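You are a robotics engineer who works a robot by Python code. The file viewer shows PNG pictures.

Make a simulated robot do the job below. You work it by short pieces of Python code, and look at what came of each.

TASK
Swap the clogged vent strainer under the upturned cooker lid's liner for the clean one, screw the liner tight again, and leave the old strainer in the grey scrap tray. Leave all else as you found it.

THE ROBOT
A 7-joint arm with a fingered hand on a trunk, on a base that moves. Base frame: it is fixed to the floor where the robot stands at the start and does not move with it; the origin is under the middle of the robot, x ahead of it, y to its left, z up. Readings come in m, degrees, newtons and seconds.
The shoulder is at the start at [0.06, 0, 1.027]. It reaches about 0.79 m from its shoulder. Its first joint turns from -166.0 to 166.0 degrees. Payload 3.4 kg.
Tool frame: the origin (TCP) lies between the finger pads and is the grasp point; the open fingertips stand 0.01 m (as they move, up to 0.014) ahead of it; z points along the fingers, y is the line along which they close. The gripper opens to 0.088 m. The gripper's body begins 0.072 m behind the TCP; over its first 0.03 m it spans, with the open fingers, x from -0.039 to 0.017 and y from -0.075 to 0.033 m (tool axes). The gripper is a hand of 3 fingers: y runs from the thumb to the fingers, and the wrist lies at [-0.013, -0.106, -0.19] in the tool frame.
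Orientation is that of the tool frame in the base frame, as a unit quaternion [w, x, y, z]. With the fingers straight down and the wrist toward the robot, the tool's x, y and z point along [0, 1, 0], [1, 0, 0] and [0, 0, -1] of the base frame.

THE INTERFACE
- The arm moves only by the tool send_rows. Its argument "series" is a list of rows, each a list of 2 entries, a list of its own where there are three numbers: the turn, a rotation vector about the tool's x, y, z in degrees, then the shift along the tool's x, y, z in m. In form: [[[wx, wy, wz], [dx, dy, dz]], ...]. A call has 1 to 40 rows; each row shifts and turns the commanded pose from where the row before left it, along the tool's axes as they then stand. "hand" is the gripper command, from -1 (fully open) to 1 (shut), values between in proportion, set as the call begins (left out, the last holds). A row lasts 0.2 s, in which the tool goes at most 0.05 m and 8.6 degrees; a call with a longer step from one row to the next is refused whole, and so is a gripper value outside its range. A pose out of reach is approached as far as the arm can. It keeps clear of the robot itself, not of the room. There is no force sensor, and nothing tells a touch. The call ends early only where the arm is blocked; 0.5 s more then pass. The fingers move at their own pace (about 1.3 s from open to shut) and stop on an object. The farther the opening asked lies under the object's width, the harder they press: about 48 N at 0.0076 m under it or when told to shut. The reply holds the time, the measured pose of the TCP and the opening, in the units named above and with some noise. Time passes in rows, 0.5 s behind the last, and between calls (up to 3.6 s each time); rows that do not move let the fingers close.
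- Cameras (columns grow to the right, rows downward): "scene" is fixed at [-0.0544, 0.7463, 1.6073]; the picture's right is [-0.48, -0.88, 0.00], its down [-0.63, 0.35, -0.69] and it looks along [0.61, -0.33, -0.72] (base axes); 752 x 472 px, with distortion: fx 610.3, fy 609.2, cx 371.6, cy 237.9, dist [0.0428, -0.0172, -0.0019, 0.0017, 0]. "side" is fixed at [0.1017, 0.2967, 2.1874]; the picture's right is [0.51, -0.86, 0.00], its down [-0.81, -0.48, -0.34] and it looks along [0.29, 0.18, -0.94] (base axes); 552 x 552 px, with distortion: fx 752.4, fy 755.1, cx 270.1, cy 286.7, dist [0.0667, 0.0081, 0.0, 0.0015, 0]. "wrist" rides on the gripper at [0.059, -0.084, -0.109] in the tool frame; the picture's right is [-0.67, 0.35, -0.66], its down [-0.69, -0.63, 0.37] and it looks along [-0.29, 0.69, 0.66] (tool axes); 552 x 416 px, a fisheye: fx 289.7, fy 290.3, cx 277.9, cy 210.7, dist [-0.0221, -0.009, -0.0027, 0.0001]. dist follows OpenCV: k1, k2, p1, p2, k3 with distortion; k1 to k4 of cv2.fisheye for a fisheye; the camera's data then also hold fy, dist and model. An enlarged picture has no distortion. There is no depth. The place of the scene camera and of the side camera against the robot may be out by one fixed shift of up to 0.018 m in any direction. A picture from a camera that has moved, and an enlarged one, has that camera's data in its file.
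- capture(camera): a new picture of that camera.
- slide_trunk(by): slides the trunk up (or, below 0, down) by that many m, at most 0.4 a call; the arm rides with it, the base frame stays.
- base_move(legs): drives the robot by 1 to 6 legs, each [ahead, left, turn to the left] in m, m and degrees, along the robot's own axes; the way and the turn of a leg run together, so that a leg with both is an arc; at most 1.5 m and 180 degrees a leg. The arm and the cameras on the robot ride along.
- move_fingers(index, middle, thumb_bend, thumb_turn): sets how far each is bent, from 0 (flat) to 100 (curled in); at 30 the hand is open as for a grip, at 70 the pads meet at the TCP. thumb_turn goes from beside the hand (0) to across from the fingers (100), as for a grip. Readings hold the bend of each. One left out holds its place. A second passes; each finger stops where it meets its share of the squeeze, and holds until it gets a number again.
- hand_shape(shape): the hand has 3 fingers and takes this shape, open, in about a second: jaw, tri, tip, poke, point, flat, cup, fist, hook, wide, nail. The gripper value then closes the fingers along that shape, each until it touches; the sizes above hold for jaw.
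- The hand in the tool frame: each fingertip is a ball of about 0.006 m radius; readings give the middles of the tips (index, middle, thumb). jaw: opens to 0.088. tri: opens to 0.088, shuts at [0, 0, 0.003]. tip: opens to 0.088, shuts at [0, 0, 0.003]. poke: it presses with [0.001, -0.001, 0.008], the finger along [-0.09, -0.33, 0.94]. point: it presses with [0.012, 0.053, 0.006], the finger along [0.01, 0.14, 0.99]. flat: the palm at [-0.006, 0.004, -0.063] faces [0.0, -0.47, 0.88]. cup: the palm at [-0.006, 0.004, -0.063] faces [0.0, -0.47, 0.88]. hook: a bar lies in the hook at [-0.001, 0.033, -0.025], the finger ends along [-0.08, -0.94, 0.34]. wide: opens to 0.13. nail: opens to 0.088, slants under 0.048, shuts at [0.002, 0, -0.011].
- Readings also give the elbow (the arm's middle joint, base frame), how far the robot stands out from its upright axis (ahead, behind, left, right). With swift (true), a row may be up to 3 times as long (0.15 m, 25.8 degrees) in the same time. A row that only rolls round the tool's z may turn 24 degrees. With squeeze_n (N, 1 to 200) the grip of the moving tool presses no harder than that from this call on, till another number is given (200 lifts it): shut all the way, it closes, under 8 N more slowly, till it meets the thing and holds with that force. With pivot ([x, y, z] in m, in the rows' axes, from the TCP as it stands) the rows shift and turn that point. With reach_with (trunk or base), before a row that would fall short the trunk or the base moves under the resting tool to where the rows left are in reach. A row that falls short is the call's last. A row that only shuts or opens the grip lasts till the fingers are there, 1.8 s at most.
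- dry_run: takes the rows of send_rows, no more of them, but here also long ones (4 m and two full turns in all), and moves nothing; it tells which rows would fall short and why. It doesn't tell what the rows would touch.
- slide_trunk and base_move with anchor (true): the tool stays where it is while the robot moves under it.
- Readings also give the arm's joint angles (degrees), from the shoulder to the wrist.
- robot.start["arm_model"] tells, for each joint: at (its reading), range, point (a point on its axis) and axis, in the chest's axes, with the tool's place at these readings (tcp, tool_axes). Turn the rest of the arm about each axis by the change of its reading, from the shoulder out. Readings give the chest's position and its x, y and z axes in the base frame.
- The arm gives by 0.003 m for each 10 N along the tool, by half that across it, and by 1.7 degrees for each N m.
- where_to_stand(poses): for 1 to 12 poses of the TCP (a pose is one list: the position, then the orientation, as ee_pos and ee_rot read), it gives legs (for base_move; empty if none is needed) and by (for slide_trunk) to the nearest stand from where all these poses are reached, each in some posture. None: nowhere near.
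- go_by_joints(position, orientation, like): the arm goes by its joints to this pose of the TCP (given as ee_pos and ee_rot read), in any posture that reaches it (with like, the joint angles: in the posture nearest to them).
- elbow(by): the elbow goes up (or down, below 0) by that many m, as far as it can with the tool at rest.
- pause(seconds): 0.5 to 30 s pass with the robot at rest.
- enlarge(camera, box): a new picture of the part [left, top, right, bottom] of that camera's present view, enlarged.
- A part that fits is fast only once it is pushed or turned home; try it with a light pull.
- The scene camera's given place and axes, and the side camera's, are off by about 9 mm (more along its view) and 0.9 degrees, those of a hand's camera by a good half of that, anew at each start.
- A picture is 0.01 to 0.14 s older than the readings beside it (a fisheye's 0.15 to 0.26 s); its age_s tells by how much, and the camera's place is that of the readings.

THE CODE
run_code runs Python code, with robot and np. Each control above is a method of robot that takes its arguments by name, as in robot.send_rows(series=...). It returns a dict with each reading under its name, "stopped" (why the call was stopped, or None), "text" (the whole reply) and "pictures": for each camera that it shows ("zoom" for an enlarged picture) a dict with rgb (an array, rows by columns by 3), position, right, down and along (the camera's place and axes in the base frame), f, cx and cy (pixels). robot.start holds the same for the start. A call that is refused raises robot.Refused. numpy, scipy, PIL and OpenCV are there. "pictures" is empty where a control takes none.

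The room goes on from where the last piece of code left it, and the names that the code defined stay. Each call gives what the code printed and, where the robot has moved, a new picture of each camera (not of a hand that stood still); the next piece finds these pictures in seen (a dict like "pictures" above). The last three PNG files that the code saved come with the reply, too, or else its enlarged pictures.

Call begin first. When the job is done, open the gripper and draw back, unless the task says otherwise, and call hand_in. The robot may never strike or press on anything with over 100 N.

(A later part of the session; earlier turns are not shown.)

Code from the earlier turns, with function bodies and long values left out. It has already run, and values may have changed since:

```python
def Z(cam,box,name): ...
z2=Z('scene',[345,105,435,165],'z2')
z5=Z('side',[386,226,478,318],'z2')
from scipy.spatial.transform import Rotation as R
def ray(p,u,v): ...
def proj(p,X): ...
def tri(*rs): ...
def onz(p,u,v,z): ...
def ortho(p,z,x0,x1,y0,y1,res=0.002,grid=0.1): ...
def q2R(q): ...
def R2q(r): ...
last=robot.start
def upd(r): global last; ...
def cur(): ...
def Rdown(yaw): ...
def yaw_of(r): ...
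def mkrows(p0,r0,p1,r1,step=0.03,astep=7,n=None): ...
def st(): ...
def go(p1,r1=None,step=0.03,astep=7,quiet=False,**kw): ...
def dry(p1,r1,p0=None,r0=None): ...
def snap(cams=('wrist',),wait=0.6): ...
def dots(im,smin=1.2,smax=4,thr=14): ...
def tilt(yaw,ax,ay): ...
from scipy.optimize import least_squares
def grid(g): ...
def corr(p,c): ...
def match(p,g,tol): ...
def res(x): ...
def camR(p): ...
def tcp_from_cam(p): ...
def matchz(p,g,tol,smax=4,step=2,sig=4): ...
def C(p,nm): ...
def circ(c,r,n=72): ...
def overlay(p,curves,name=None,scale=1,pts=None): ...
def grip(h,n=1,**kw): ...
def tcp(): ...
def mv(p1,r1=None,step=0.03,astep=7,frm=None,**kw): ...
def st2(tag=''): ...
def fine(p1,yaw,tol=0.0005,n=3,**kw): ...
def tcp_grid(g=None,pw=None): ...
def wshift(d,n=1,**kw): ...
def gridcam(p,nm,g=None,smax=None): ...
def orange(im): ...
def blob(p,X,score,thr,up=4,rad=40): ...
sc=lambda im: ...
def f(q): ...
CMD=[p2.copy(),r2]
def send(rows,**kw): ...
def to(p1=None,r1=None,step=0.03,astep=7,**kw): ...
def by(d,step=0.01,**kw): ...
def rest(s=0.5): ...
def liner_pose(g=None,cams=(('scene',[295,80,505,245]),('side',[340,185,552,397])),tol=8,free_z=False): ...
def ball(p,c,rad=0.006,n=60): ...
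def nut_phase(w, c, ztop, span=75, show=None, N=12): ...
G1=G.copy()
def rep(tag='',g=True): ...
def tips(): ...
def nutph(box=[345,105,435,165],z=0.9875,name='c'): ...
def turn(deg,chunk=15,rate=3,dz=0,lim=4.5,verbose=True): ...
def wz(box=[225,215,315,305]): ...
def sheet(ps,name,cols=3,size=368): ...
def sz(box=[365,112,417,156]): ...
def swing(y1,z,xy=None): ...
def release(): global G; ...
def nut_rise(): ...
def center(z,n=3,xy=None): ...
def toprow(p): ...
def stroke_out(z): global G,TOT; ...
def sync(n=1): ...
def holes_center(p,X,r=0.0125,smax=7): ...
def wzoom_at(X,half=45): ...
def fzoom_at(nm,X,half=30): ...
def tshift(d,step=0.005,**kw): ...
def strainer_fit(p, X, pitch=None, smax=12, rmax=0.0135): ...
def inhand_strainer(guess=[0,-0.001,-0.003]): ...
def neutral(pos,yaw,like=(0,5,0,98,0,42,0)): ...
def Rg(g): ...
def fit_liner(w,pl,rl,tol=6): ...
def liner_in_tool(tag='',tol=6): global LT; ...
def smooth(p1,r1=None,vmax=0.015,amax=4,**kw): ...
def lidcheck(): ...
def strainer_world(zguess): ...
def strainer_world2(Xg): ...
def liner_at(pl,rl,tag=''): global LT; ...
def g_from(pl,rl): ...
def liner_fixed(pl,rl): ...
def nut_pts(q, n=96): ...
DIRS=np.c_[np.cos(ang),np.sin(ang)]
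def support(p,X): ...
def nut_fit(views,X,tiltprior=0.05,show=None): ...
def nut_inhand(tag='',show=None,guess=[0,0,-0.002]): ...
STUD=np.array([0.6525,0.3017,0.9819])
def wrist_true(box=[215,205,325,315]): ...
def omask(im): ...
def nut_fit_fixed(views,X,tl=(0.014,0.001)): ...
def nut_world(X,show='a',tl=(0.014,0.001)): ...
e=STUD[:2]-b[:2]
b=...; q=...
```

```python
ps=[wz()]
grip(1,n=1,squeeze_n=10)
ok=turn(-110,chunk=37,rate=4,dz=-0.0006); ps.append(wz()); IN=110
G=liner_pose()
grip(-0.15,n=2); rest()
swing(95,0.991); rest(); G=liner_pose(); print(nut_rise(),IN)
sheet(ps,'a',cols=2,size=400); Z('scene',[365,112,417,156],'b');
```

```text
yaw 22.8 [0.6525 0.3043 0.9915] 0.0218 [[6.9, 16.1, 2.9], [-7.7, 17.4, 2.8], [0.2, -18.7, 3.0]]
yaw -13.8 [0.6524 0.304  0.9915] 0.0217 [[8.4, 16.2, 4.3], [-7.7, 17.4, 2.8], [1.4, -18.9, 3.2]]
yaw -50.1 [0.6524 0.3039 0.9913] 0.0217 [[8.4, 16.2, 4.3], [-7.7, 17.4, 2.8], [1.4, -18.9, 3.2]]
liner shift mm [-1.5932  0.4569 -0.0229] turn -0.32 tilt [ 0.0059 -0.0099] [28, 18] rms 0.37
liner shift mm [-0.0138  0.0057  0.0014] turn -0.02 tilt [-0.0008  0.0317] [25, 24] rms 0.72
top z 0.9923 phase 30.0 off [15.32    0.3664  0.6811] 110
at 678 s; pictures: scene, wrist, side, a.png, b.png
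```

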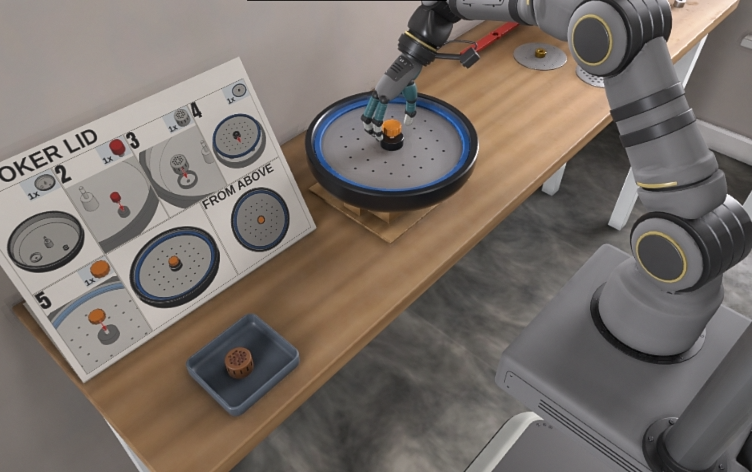

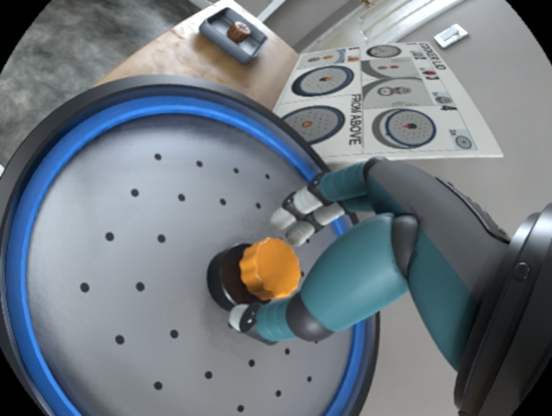

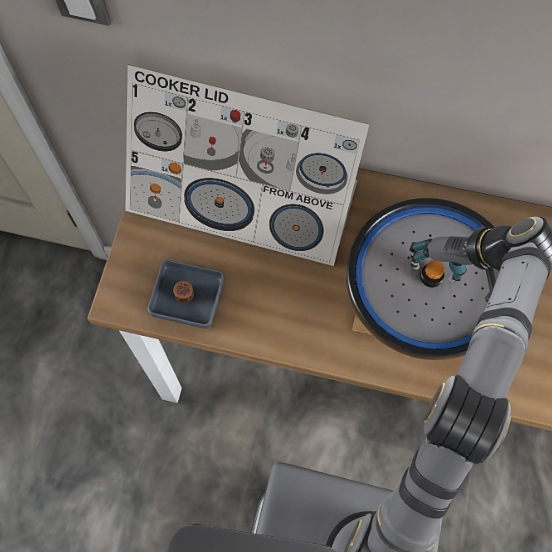

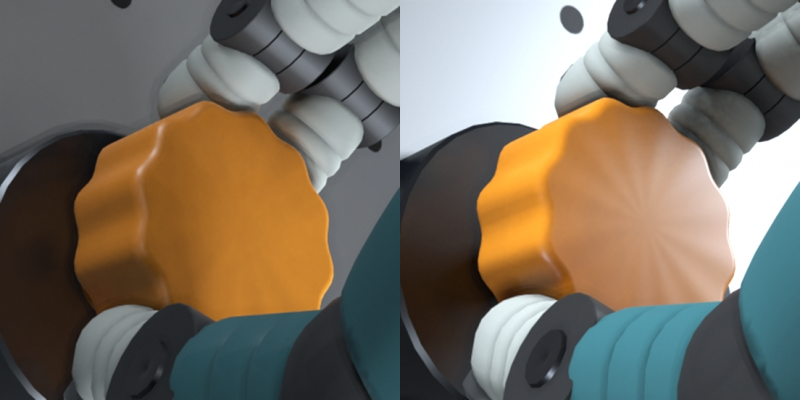

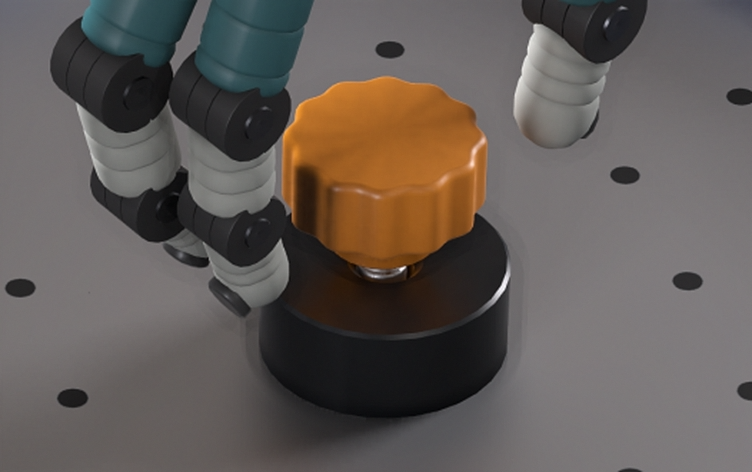

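```python
OFF=np.array([0.0002,0.0005])
def nut_h():
    zs=C(robot.enlarge(camera='scene',box=[345,105,435,165])['pictures']['zoom'],'scene')
    z=0.9895; c=G[:2]+OFF
    for i in range(3):
        k=nut_phase(zs,c,z); v=c-zs['position'][:2]; d=np.linalg.norm(v)
        z+=(k[2][1:]@v/d)/1000*(zs['position'][2]-z)/d
    return z,k[0],k[2]
def stroke_in(ztop,deg=145,sq=10):
    global G,IN
    center(ztop-0.0015,xy=G[:2]+OFF,n=2)
    grip(1,n=3,squeeze_n=sq); rest(); ps=[wz()]
    ok=turn(-deg,chunk=49,rate=4,dz=-0.0006,verbose=False); ps.append(wz()); IN+=deg; print(tips())
    grip(-0.15,n=2); rest()
    G=liner_pose()
    swing(95,CMD[0][2],xy=G[:2]+OFF); rest(); h=nut_h(); print('IN',IN,'top %.4f phase %.1f'%h[:2],h[2],last['elbow'])
    return ok,h[0],ps
h=nut_h()[0]; print(h); allp=[]
for i in range(3):
    ok,h2,ps=stroke_in(h); allp+=ps
    if not ok or h-h2<0.0002: h=h2; break
    h=h2
sheet(allp,'a',cols=4,size=300); Z('scene',[365,112,417,156],'b');
```

```text
0.9923625558933671
  err [ 0.1216 -0.1019  1.1813] 23 [-0.0078 -0.0045]
  err [-0.4225 -0.4293 -0.1996] 23 [-0.0076 -0.0042]
[[7.8, 16.7, 4.6], [-6.9, 17.7, 3.8], [-0.1, -19.1, 3.6]]
liner shift mm [ 0.0298 -0.4666  0.0086] turn 0.11 tilt [ 0.0061 -0.0221] [28, 17] rms 0.82
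IN 255 top 0.9919 phase 5.2 [15.2631  0.0878  0.188 ] [0.368, 0.1717, 1.2564]
  err [-1.4757 -0.3167 -1.5006] 21 [-0.0067 -0.0034]
  err [ 0.377  -0.2926  0.3713] 24 [-0.0075 -0.0043]
[[6.7, 17.0, 4.2], [-6.6, 17.5, 3.5], [1.6, -18.3, 2.5]]
liner shift mm [-0.1048 -0.8628 -0.0054] turn 0.22 tilt [-0.0111  0.0046] [28, 20] rms 1.31
IN 400 top 0.9915 phase 10.6 [15.0848  0.0862 -0.0087] [0.3672, 0.172, 1.2584]
  err [0.023  1.0639 0.3054] 20 [-0.0053 -0.0034]
  err [-0.3301 -0.1754 -0.313 ] 23 [-0.0048 -0.0031]
[[7.9, 16.7, 3.0], [-7.7, 17.3, 3.0], [1.0, -19.0, 2.5]]
liner shift mm [0.0133 0.0051 0.0026] turn -0.00 tilt [-0.0012 -0.0097] [27, 18] rms 0.59
IN 545 top 0.9909 phase 17.3 [15.1518  0.132   0.1697] [0.3685, 0.1647, 1.2565]
at 741 s; pictures: scene, wrist, side, a.png, b.png
```

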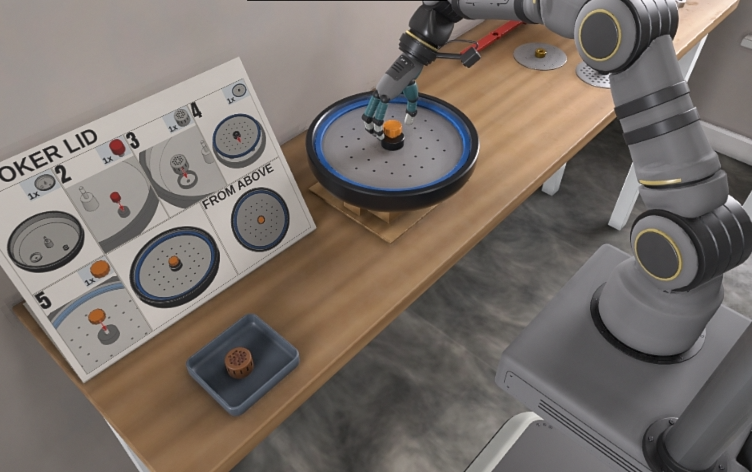

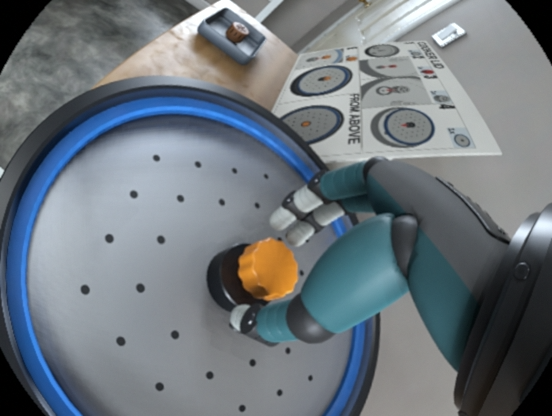

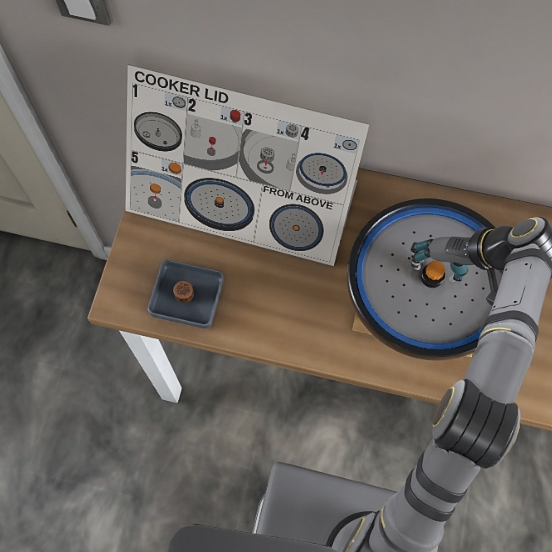

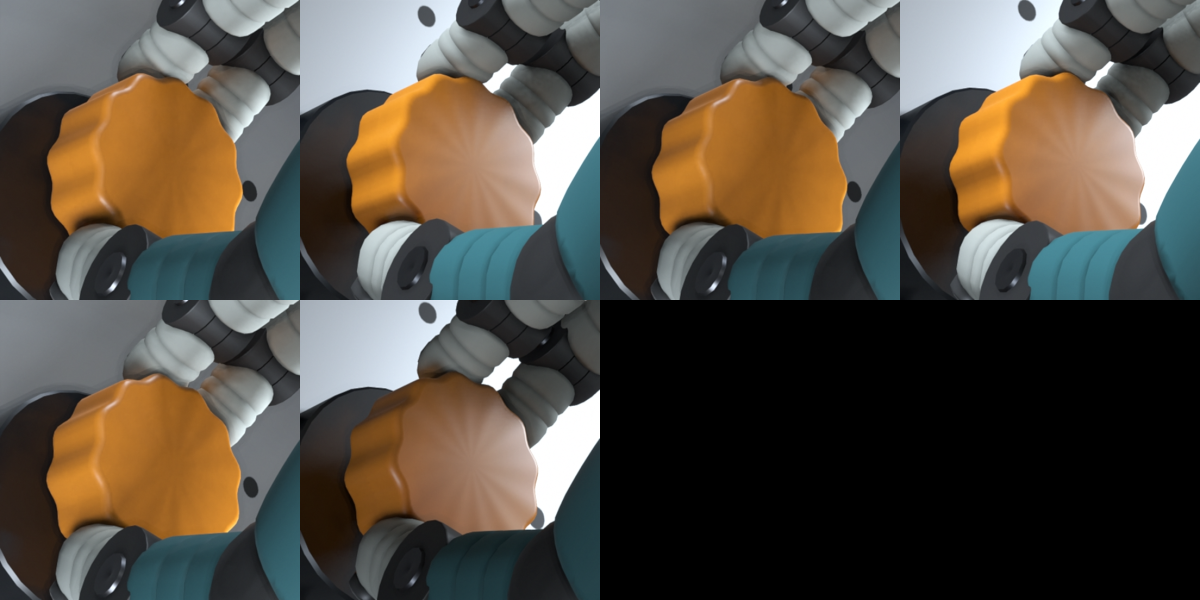

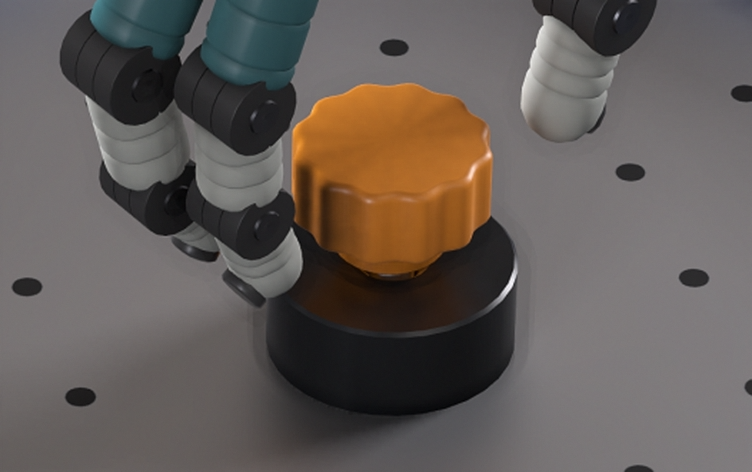

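```python
allp=[]
for i in range(5):
    ok,h2,ps=stroke_in(h); allp+=ps
    if not ok or h-h2<0.0002: h=h2; break
    h=h2
sheet(allp,'a',cols=4,size=300); Z('scene',[365,112,417,156],'b'); print(G[:3]-G1[:3],np.degrees(G[3]-G1[3]))
```

```text
err [ 0.0933  0.1032 -0.5911] 24 [-0.0122  0.    ]
[[7.5, 17.3, 2.6], [-6.9, 18.3, 3.4], [2.2, -18.5, 2.2]]
liner shift mm [-0.0462  0.0255  0.0401] turn -0.00 tilt [-0.0026  0.0119] [27, 17] rms 0.65
IN 690 top 0.9904 phase 21.9 [15.2471  0.0781  0.2011] [0.3674, 0.1643, 1.2575]
  err [ 0.6012 -0.462  -1.5099] 24 [-0.0066 -0.0045]
  err [-0.1373 -0.2907 -0.027 ] 24 [-0.0071 -0.0043]
[[6.5, 16.6, 2.7], [-6.8, 18.5, 4.4], [1.8, -18.1, 2.7]]
liner shift mm [0.0038 0.0092 0.001 ] turn 0.01 tilt [ 0.0067 -0.0047] [29, 17] rms 0.63
IN 835 top 0.9899 phase 27.4 [15.2826  0.1455  0.1728] [0.3701, 0.1611, 1.2572]
  err [-0.0939 -0.7424  0.0009] 22 [-0.0048 -0.0046]
  err [-0.2146 -0.0425 -0.237 ] 23 [-0.005  -0.0047]
[[6.5, 17.2, 4.4], [-7.0, 17.2, 3.1], [1.7, -18.7, 1.8]]
liner shift mm [ 0.0177 -0.024  -0.0259] turn -0.02 tilt [-0.0047  0.0131] [28, 16] rms 0.18
IN 980 top 0.9894 phase 3.7 [15.2252  0.1128  0.1693] [0.3662, 0.1575, 1.2599]
  err [ 0.1309  0.4627 -0.7876] 23 [-0.0041 -0.0032]
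  err [ 0.1332  0.4628 -0.751 ] 23 [-0.0041 -0.0032]
[[7.1, 16.8, 2.4], [-7.5, 17.6, 4.2], [-0.6, -19.3, 1.8]]
liner shift mm [-0.011   0.0255  0.0122] turn 0.02 tilt [ 0.0138 -0.0006] [27, 17] rms 0.52
IN 1125 top 0.9890 phase 9.9 [15.0827  0.074   0.1784] [0.3703, 0.1572, 1.2562]
  err [-1.1167 -0.0594  1.2111] 22 [-0.0109 -0.0043]
  err [-0.0583 -0.8809 -0.5019] 23 [-0.011  -0.0043]
[[7.1, 17.1, 2.8], [-7.8, 17.9, 3.9], [0.8, -18.9, 2.1]]
liner shift mm [ 0.017  -0.0301 -0.0091] turn -0.02 tilt [-0.018  -0.0105] [28, 18] rms 0.40
IN 1270 top 0.9885 phase 14.9 [15.0092  0.0382  0.2125] [0.3711, 0.1559, 1.261]
[-0.0001 -0.004   0.    ] -0.2882509179121546
at 848 s; pictures: scene, wrist, side, a.png, b.png
```

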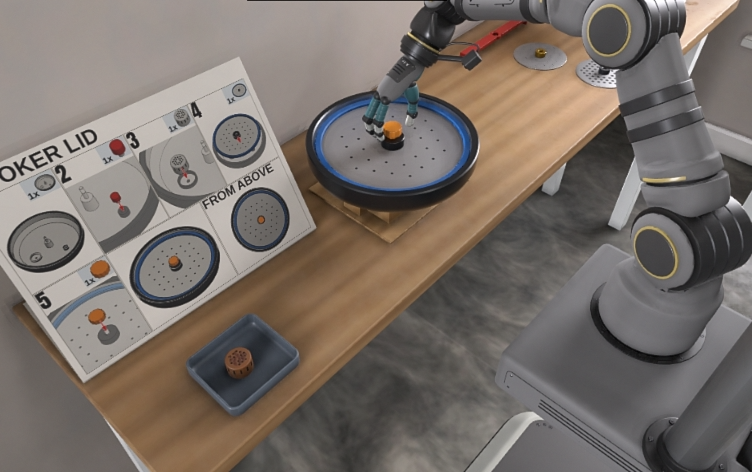

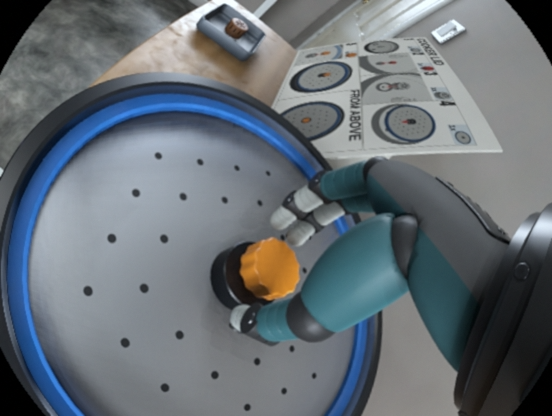

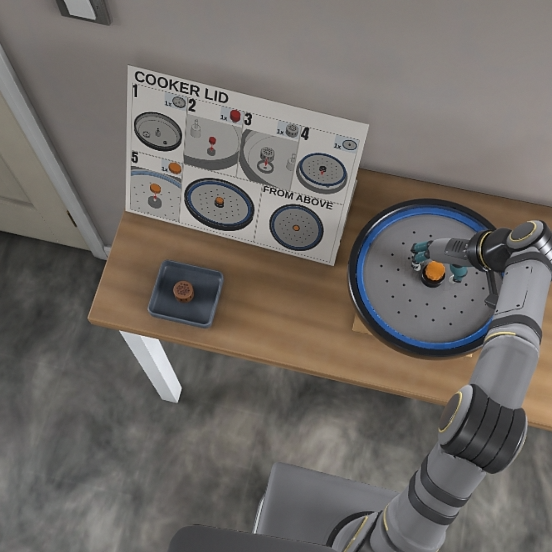

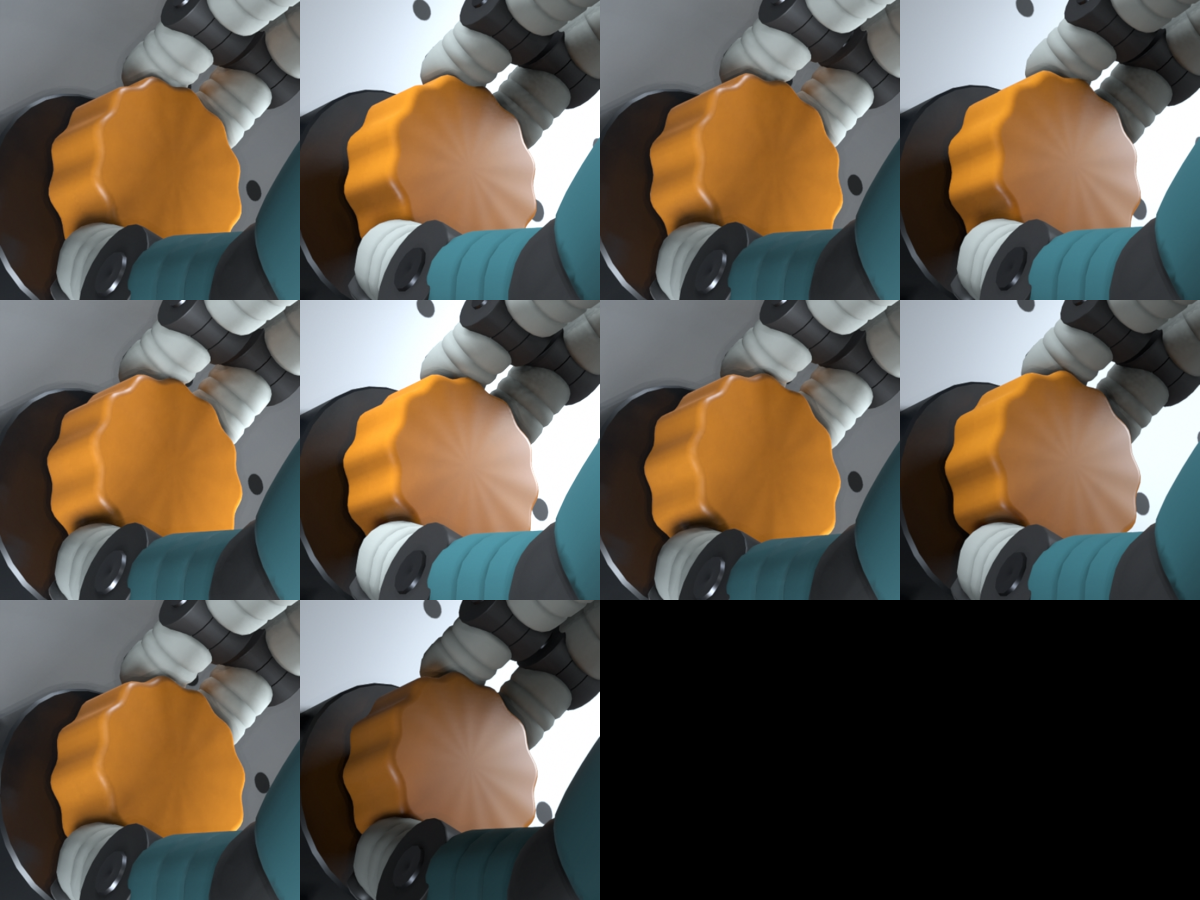

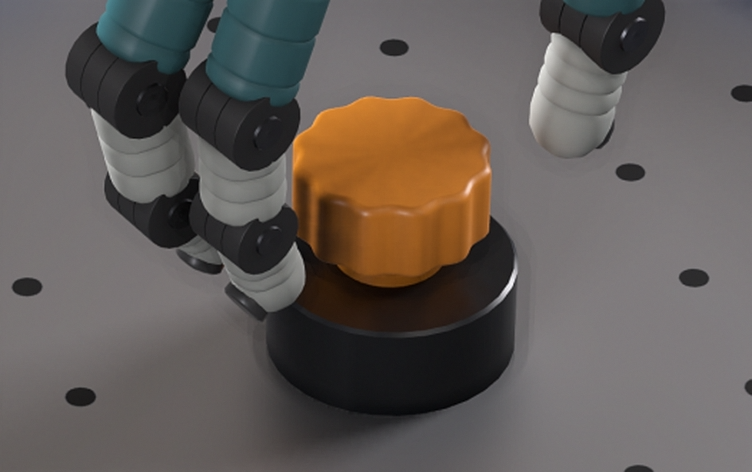

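```python
import io,contextlib
def quiet(f,*a,**k):
    with contextlib.redirect_stdout(io.StringIO()): return f(*a,**k)
def hand_phase(ztop):
    # lobe phase of the nut in the tool frame (deg, mod 30), from the wrist close-up
    zr=wz(); w=C(zr,'wrist'); p,r=tcp_from_cam(zr)
    c=p+r.apply([0,0,-0.0015]); best=None
    for it in range(2):
        k=nut_phase(w,c[:2],c[2],span=55); 
        c=c+np.r_[np.clip(k[2][1:]/1000,-0.0015,0.0015)*0.5,0]
    return (k[0]-yaw_of(r))%30,k[1],zr
def creep(n,step=12,ztop=0.988,lim=4.0):
    global G,IN
    ph0=hand_phase(ztop)[0]; slip=0; ps=[]; y0=G[3]
    for i in range(n):
        r=send([[[0,0,float(step/4)],[0,0,0.00001]]]*4); rest(); IN+=step
        ph,amp,zr=hand_phase(ztop); d=(ph-ph0+12)%30-12; ph0=ph; slip+=d; ps.append(zr)
        G=quiet(liner_pose); t=np.array(tips())
        print('yaw %.0f slip %.1f (sum %.1f) amp %.2f lid turn %.2f'%(yaw_of(cur()[1]),d,slip,amp,np.degrees(G[3]-y0)),'xy',(G[:2]-G1[:2])*1000,'tilt',np.degrees(G[5:]-G1[5:]),'tips x',t[:,0],'w',last['gripper_width'])
        if r.get('stopped') or abs(t[2,0])>lim or slip>20 or abs(np.degrees(G[3]-y0))>6 or last['gripper_width']<0.017: print('stop'); break
    return ps
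center(h-0.0012,xy=G[:2]+OFF,n=2)
grip(1,n=3,squeeze_n=10); rest()
ps=creep(12); sheet(ps,'a',cols=4,size=300)
```

```text
err [ 0.9228  1.1883 -0.0916] 23 [-0.004  -0.0027]
  err [-0.521  -0.595  -0.3927] 23 [-0.004  -0.0028]
yaw 81 slip 1.7 (sum 1.7) amp 0.51 lid turn 0.01 xy [-0.1273 -4.0385] tilt [-0.0002  0.0124] tips x [ 6.8 -6.5  0.2] w 0.0232
yaw 69 slip -0.2 (sum 1.6) amp 0.51 lid turn -0.00 xy [-0.0829 -4.0773] tilt [-0.0251 -0.0205] tips x [ 6.8 -6.5  0.2] w 0.0232
yaw 58 slip -0.4 (sum 1.1) amp 0.50 lid turn 0.00 xy [-0.1265 -4.0417] tilt [-0.0086  0.0064] tips x [ 6.8 -6.5  0.8] w 0.0228
yaw 45 slip 0.1 (sum 1.3) amp 0.49 lid turn -0.00 xy [-0.1088 -4.0619] tilt [-0.0104  0.0095] tips x [ 6.8 -6.5  0.8] w 0.0224
yaw 34 slip -0.3 (sum 1.0) amp 0.48 lid turn 0.01 xy [-0.1421 -4.026 ] tilt [0.0054 0.0111] tips x [ 7.1 -7.8  0.2] w 0.0228
yaw 21 slip -0.5 (sum 0.4) amp 0.48 lid turn 0.01 xy [-0.1044 -4.0528] tilt [0.0063 0.0339] tips x [ 6.7 -8.9  0.2] w 0.0229
yaw 9 slip 0.0 (sum 0.5) amp 0.50 lid turn 0.02 xy [-0.1081 -4.0617] tilt [-0.0039 -0.0178] tips x [ 7.7 -7.6  0.2] w 0.0229
yaw -3 slip 1.9 (sum 2.3) amp 0.51 lid turn 0.01 xy [-0.0979 -4.0546] tilt [-0.0012  0.0062] tips x [ 7.7 -7.6  0.2] w 0.0237
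yaw -15 slip -0.0 (sum 2.3) amp 0.51 lid turn 0.01 xy [-0.173  -4.0413] tilt [-0.0032 -0.0119] tips x [ 7.7 -6.9  0.8] w 0.0221
yaw -26 slip -0.2 (sum 2.2) amp 0.46 lid turn 0.01 xy [-0.1305 -4.0458] tilt [0.0063 0.0033] tips x [ 7.7 -6.9  1.1] w 0.0221
yaw -38 slip -0.7 (sum 1.5) amp 0.36 lid turn 0.02 xy [-0.1205 -4.0577] tilt [ 0.0045 -0.0116] tips x [ 7.7 -6.9  1.1] w 0.0221
yaw -50 slip 0.3 (sum 1.7) amp 0.52 lid turn 0.01 xy [-0.1353 -4.0376] tilt [ 0.001  -0.0019] tips x [ 7.7 -6.9  1.1] w 0.0221
at 873 s; pictures: scene, wrist, side, a.png
```

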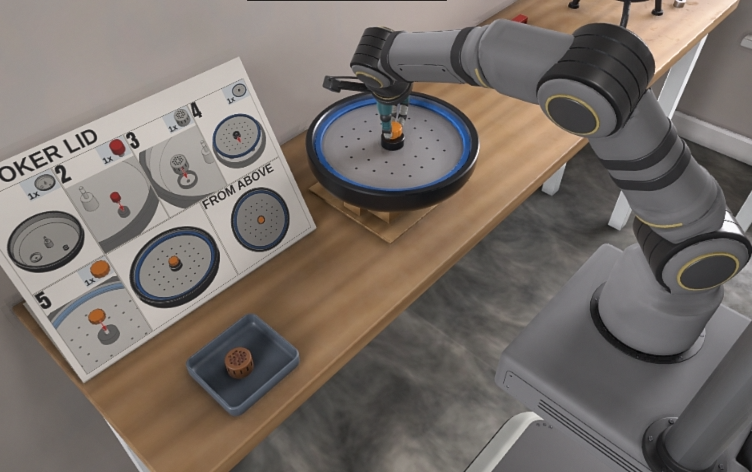

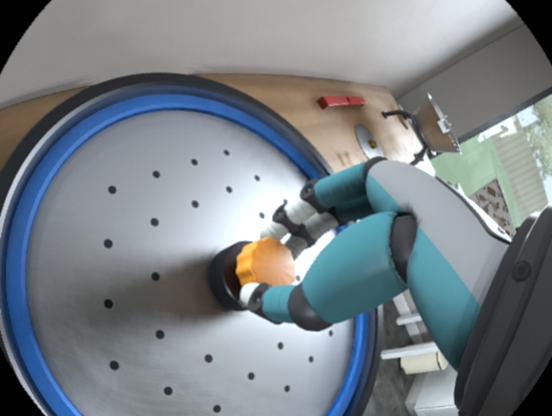

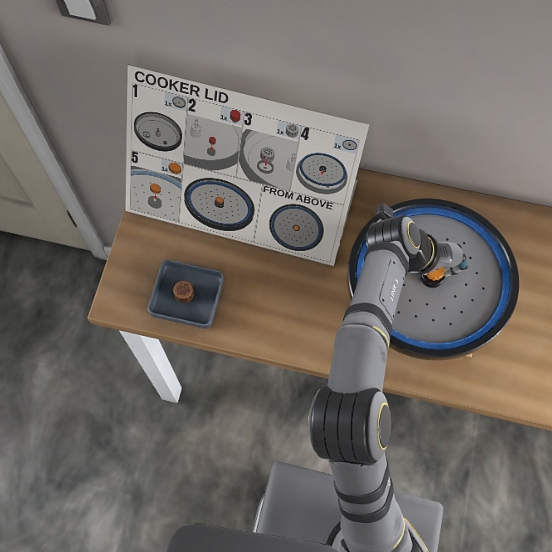

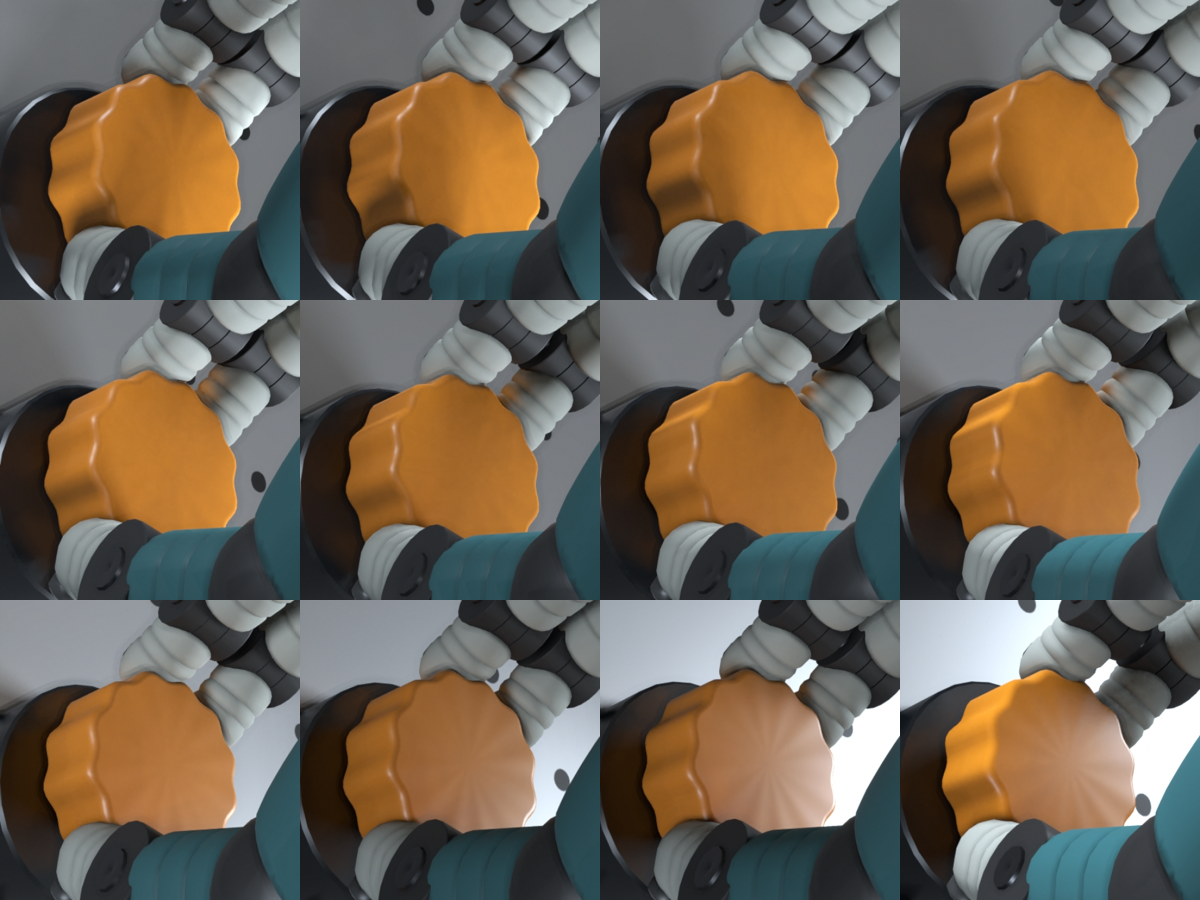

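```python
grip(-0.15,n=2); rest(); G=liner_pose()
swing(95,CMD[0][2],xy=G[:2]+OFF); rest(); hh=nut_h(); h=hh[0]; print('IN',IN,hh)
center(h-0.0012,xy=G[:2]+OFF,n=2)
grip(1,n=3,squeeze_n=10); rest()
ps=creep(12); sheet(ps,'a',cols=4,size=300)
```

```text
liner shift mm [ 0.0179  0.0001 -0.0031] turn 0.00 tilt [0.0014 0.0053] [28, 16] rms 0.30
IN 1414 (np.float64(0.9878871099520967), np.float64(21.806429534824396), array([15.1915,  0.1047,  0.1628]))
  err [ 0.7359  0.0618 -0.2804] 24 [-0.0063 -0.0019]
  err [ 0.0213  0.3116 -0.0051] 16 [-0.005  -0.0014]
yaw 82 slip 1.4 (sum 1.4) amp 0.51 lid turn -0.25 xy [ 0.3598 -3.864 ] tilt [0.0021 0.0322] tips x [ 7.4 -8.6  0.7] w 0.0223
yaw 69 slip 1.3 (sum 2.7) amp 0.50 lid turn -0.27 xy [ 0.4014 -3.9   ] tilt [-0.017  -0.0052] tips x [ 7.4 -8.6 -0.8] w 0.0223
yaw 58 slip 0.8 (sum 3.5) amp 0.49 lid turn -0.48 xy [ 0.3569 -3.8837] tilt [-0.0185 -0.0075] tips x [ 7.4 -7.4 -0.8] w 0.022
yaw 45 slip -1.1 (sum 2.4) amp 0.50 lid turn -0.48 xy [ 0.0951 -4.0093] tilt [-0.0143 -0.0123] tips x [ 7.8 -6.8 -0.2] w 0.0227
yaw 34 slip 1.9 (sum 4.2) amp 0.49 lid turn -0.58 xy [ 0.0496 -3.9775] tilt [0.0012 0.0117] tips x [ 7.8 -6.8 -0.6] w 0.0231
yaw 22 slip 1.1 (sum 5.3) amp 0.51 lid turn -0.61 xy [-0.0567 -4.0115] tilt [0.0158 0.0483] tips x [ 7.8 -6.8  0.3] w 0.023
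yaw 10 slip 1.7 (sum 7.0) amp 0.49 lid turn -0.68 xy [-0.0742 -4.0093] tilt [-0.0012 -0.0131] tips x [ 7.8 -6.8 -1. ] w 0.0229
yaw -2 slip 3.9 (sum 10.9) amp 0.51 lid turn -0.72 xy [-0.0489 -4.0229] tilt [ 0.006  -0.0106] tips x [ 7.7 -6.8 -1. ] w 0.0228
yaw -14 slip 4.4 (sum 15.3) amp 0.51 lid turn -0.74 xy [-0.1489 -4.0935] tilt [ 0.0152 -0.0679] tips x [ 8.2 -6.8  0.6] w 0.0224
yaw -26 slip 2.0 (sum 17.4) amp 0.48 lid turn -0.80 xy [-0.2263 -4.1241] tilt [ 0.0412 -0.1038] tips x [ 7.5 -6.8  3.7] w 0.0222
yaw -38 slip 10.3 (sum 27.7) amp 0.51 lid turn -0.79 xy [-0.2474 -4.2542] tilt [ 0.0616 -0.1895] tips x [ 7.5 -6.8  1.2] w 0.0228
stop
at 904 s; pictures: scene, wrist, side, a.png
```

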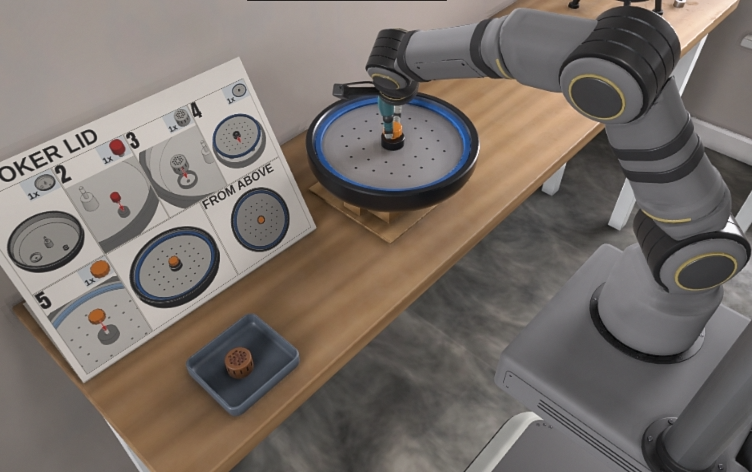

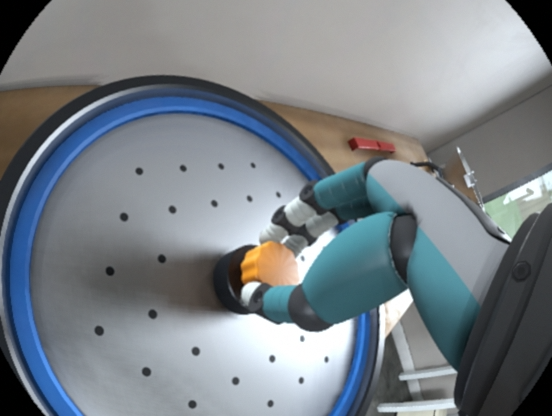

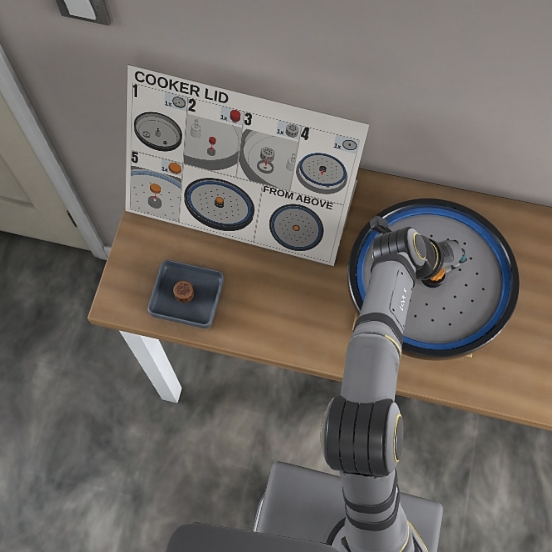

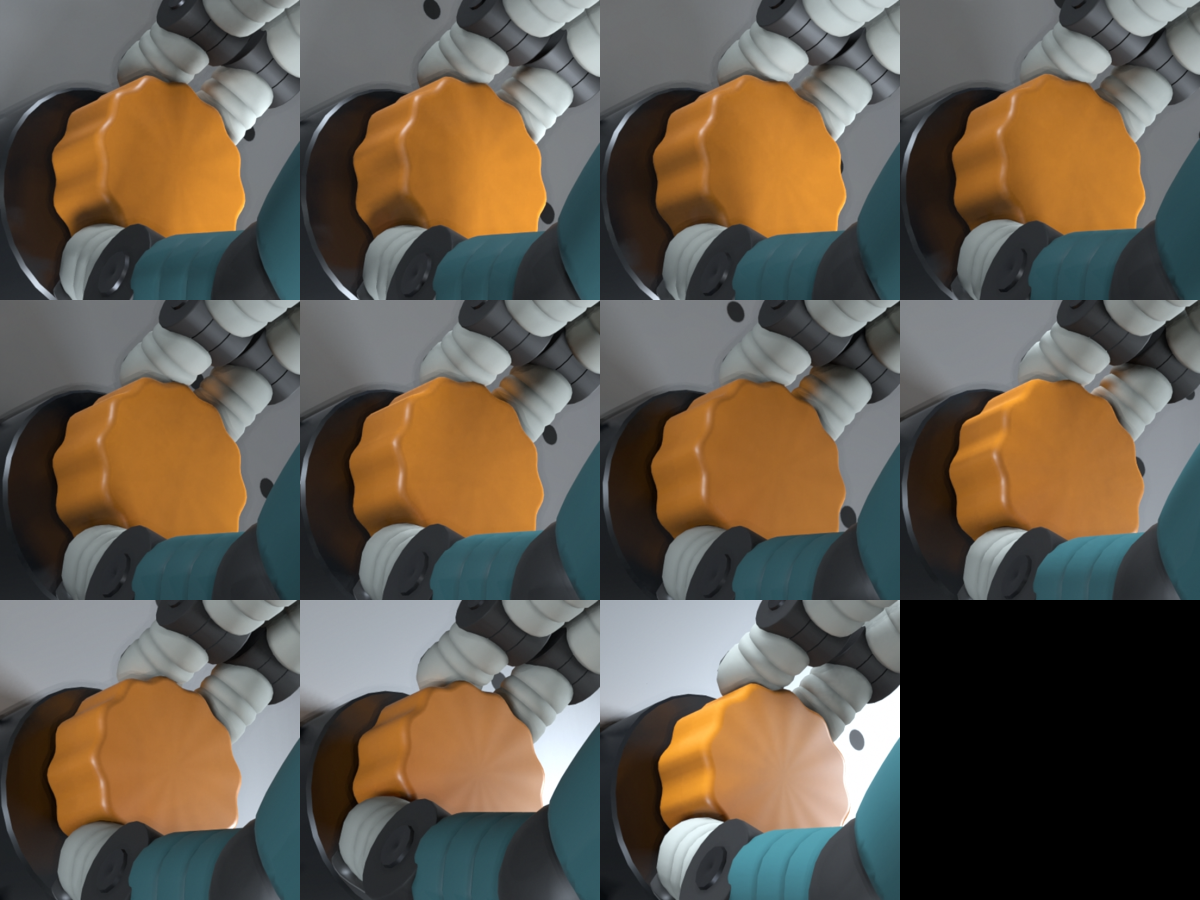

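```python
grip(-0.15,n=2); rest(); G=liner_pose()
swing(60,CMD[0][2]+0.001,xy=G[:2]+OFF); by([0,0,0.04],step=0.008); rest(); G=liner_pose()
def full_fit(a,b,X):
    q,ax=nut_fit_fixed([a,b],X,(0,0)); return q
na=C(robot.enlarge(camera='scene',box=[345,105,435,165])['pictures']['zoom'],'scene'); nb=C(robot.enlarge(camera='side',box=[386,226,478,318])['pictures']['zoom'],'side')
q0=full_fit(C(z2,'scene'),C(z5,'side'),np.array([0.651,0.3045,0.9875]))
q1=full_fit(na,nb,np.array([*(G[:2]+OFF),0.9875]))
print('rel to liner before',(q0[:3]-G1[:3])*1000,'now',(q1[:3]-G[:3])*1000,'lid turn',np.degrees(G[3]-G1[3]))
print(nut_h())
sheet([z2,na],'a',cols=2,size=640); sheet([z5,nb],'b',cols=2,size=500)
```

```text
liner shift mm [ 0.1254  0.1955 -0.1449] turn 0.09 tilt [-0.0612  0.1732] [29, 17] rms 1.06
liner shift mm [-0.0041  0.0172  0.0047] turn 0.01 tilt [0.0031 0.0051] [29, 21] rms 0.06
nut top [0.651  0.3043 0.9874] phase 2.8 med err [0.07 0.05]
nut top [0.6511 0.3008 0.9873] phase 11.8 med err [0.09 0.03]
rel to liner before [ 0.1861 -0.0513 35.5023] now [ 0.3752  0.4928 35.3832] lid turn -0.9724899399455889
(np.float64(0.9877406905943122), np.float64(12.334709832569663), array([15.1392, -0.1536,  0.2014]))
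at 912 s; pictures: scene, wrist, side, a.png, b.png
```

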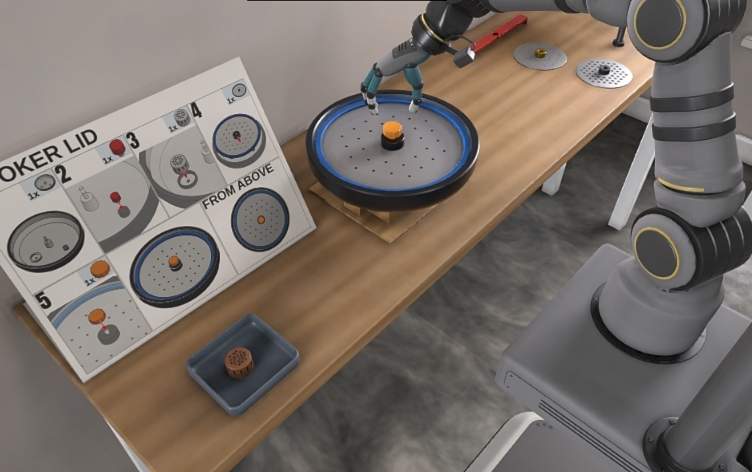

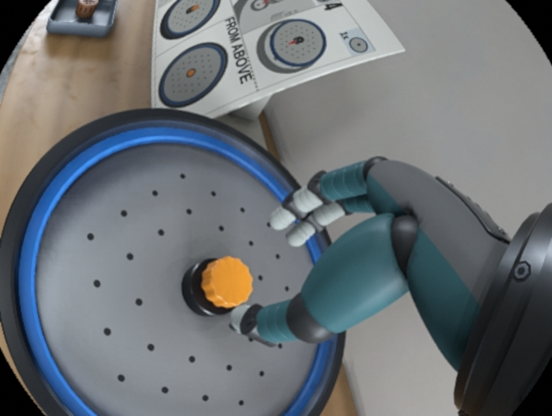

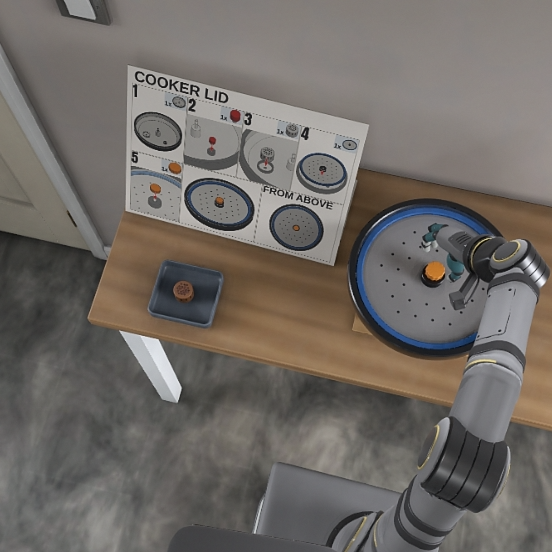

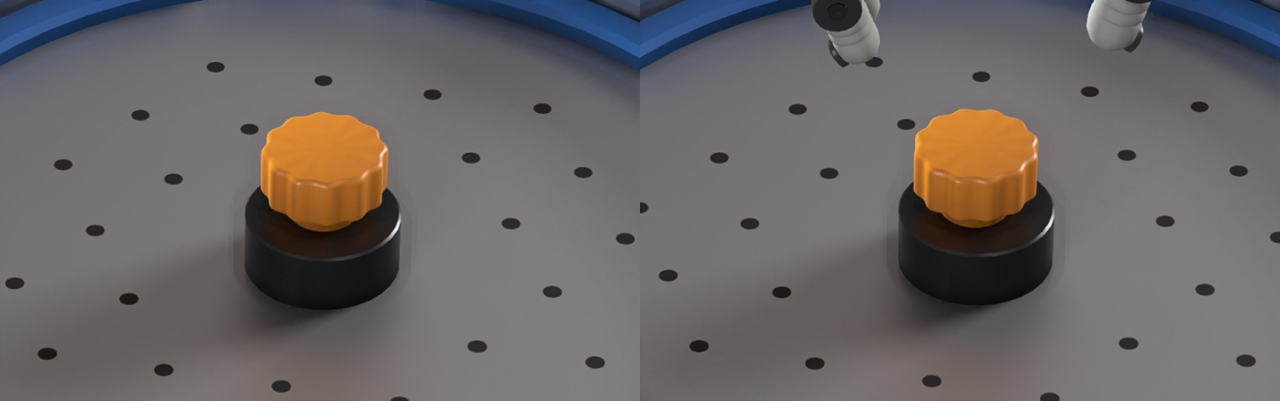

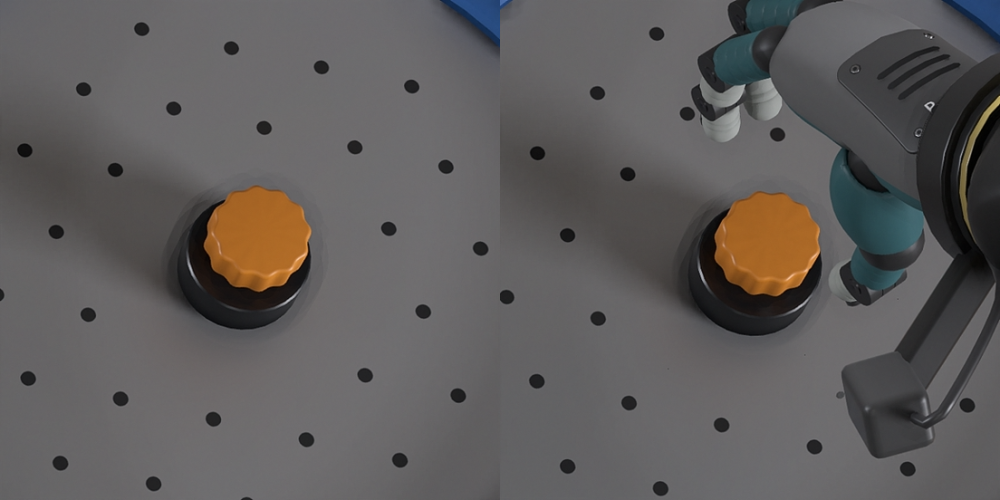

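```python
h=0.9875; OFF=np.array([0.0003,0.0005])
to([*(G[:2]+OFF),h-0.0012],60,step=0.006); center(h-0.0012,xy=G[:2]+OFF,n=3)
grip(1,n=3,squeeze_n=16); rest(); print(tips())
def creep2(n,step=5,lim=3.5):
    global G
    ps=[]; y0=G[3]
    ph0=nut_h()[1]; tot=0
    for i in range(n):
        r=send([[[0,0,float(step/2)],[0,0,0.0]]]*2); rest()
        G=quiet(liner_pose); t=np.array(tips()); hh=nut_h(); d=(hh[1]-ph0+20)%30-20; ph0=hh[1]; tot+=d; ps.append(sz())
        print('yaw %.0f nut %.1f (sum %.1f) lid turn %.2f'%(yaw_of(cur()[1]),d,tot,np.degrees(G[3]-y0)),'xy',(G[:2]-G1[:2])*1000,'tilt',np.degrees(G[5:]-G1[5:]),'tips x',t[:,0],'w',last['gripper_width'])
        if r.get('stopped') or abs(t[2,0])>lim or abs(np.degrees(G[3]-y0))>4 or np.degrees(np.linalg.norm(G[5:]-G1[5:]))>0.8 or last['gripper_width']<0.016: print('stop'); break
    return ps
ps=creep2(6); sheet(ps,'a',cols=3,size=440)
```

```text
err [-0.0894  0.7328 -0.5048] 22 [-0.0081  0.0041]
  err [0.1531 0.4094 0.7424] 22 [-0.0078  0.0039]
  err [-0.488   0.5705  0.0155] 23 [-0.008   0.0041]
[[7.6, 14.8, 3.8], [-7.7, 16.7, 3.3], [0.5, -19.3, 1.9]]
yaw 54 nut 0.0 (sum 0.0) lid turn -0.01 xy [-0.1343 -4.0472] tilt [-0.0047 -0.0039] tips x [ 7.6 -7.2 -1.3] w 0.0204
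yaw 49 nut -0.6 (sum -0.6) lid turn -0.11 xy [-0.1353 -4.0405] tilt [-0.0117 -0.0008] tips x [ 9.2 -8.4 -1.6] w 0.0204
yaw 44 nut -1.7 (sum -2.3) lid turn -1.01 xy [ 0.7965 -3.7184] tilt [0.0106 0.0127] tips x [ 9.  -8.4 -1.6] w 0.0202
yaw 39 nut -4.7 (sum -7.1) lid turn -0.95 xy [ 0.8152 -3.743 ] tilt [-0.0099  0.0048] tips x [ 7.5 -8.4  8. ] w 0.0204
stop
at 925 s; pictures: scene, wrist, side, a.png
```

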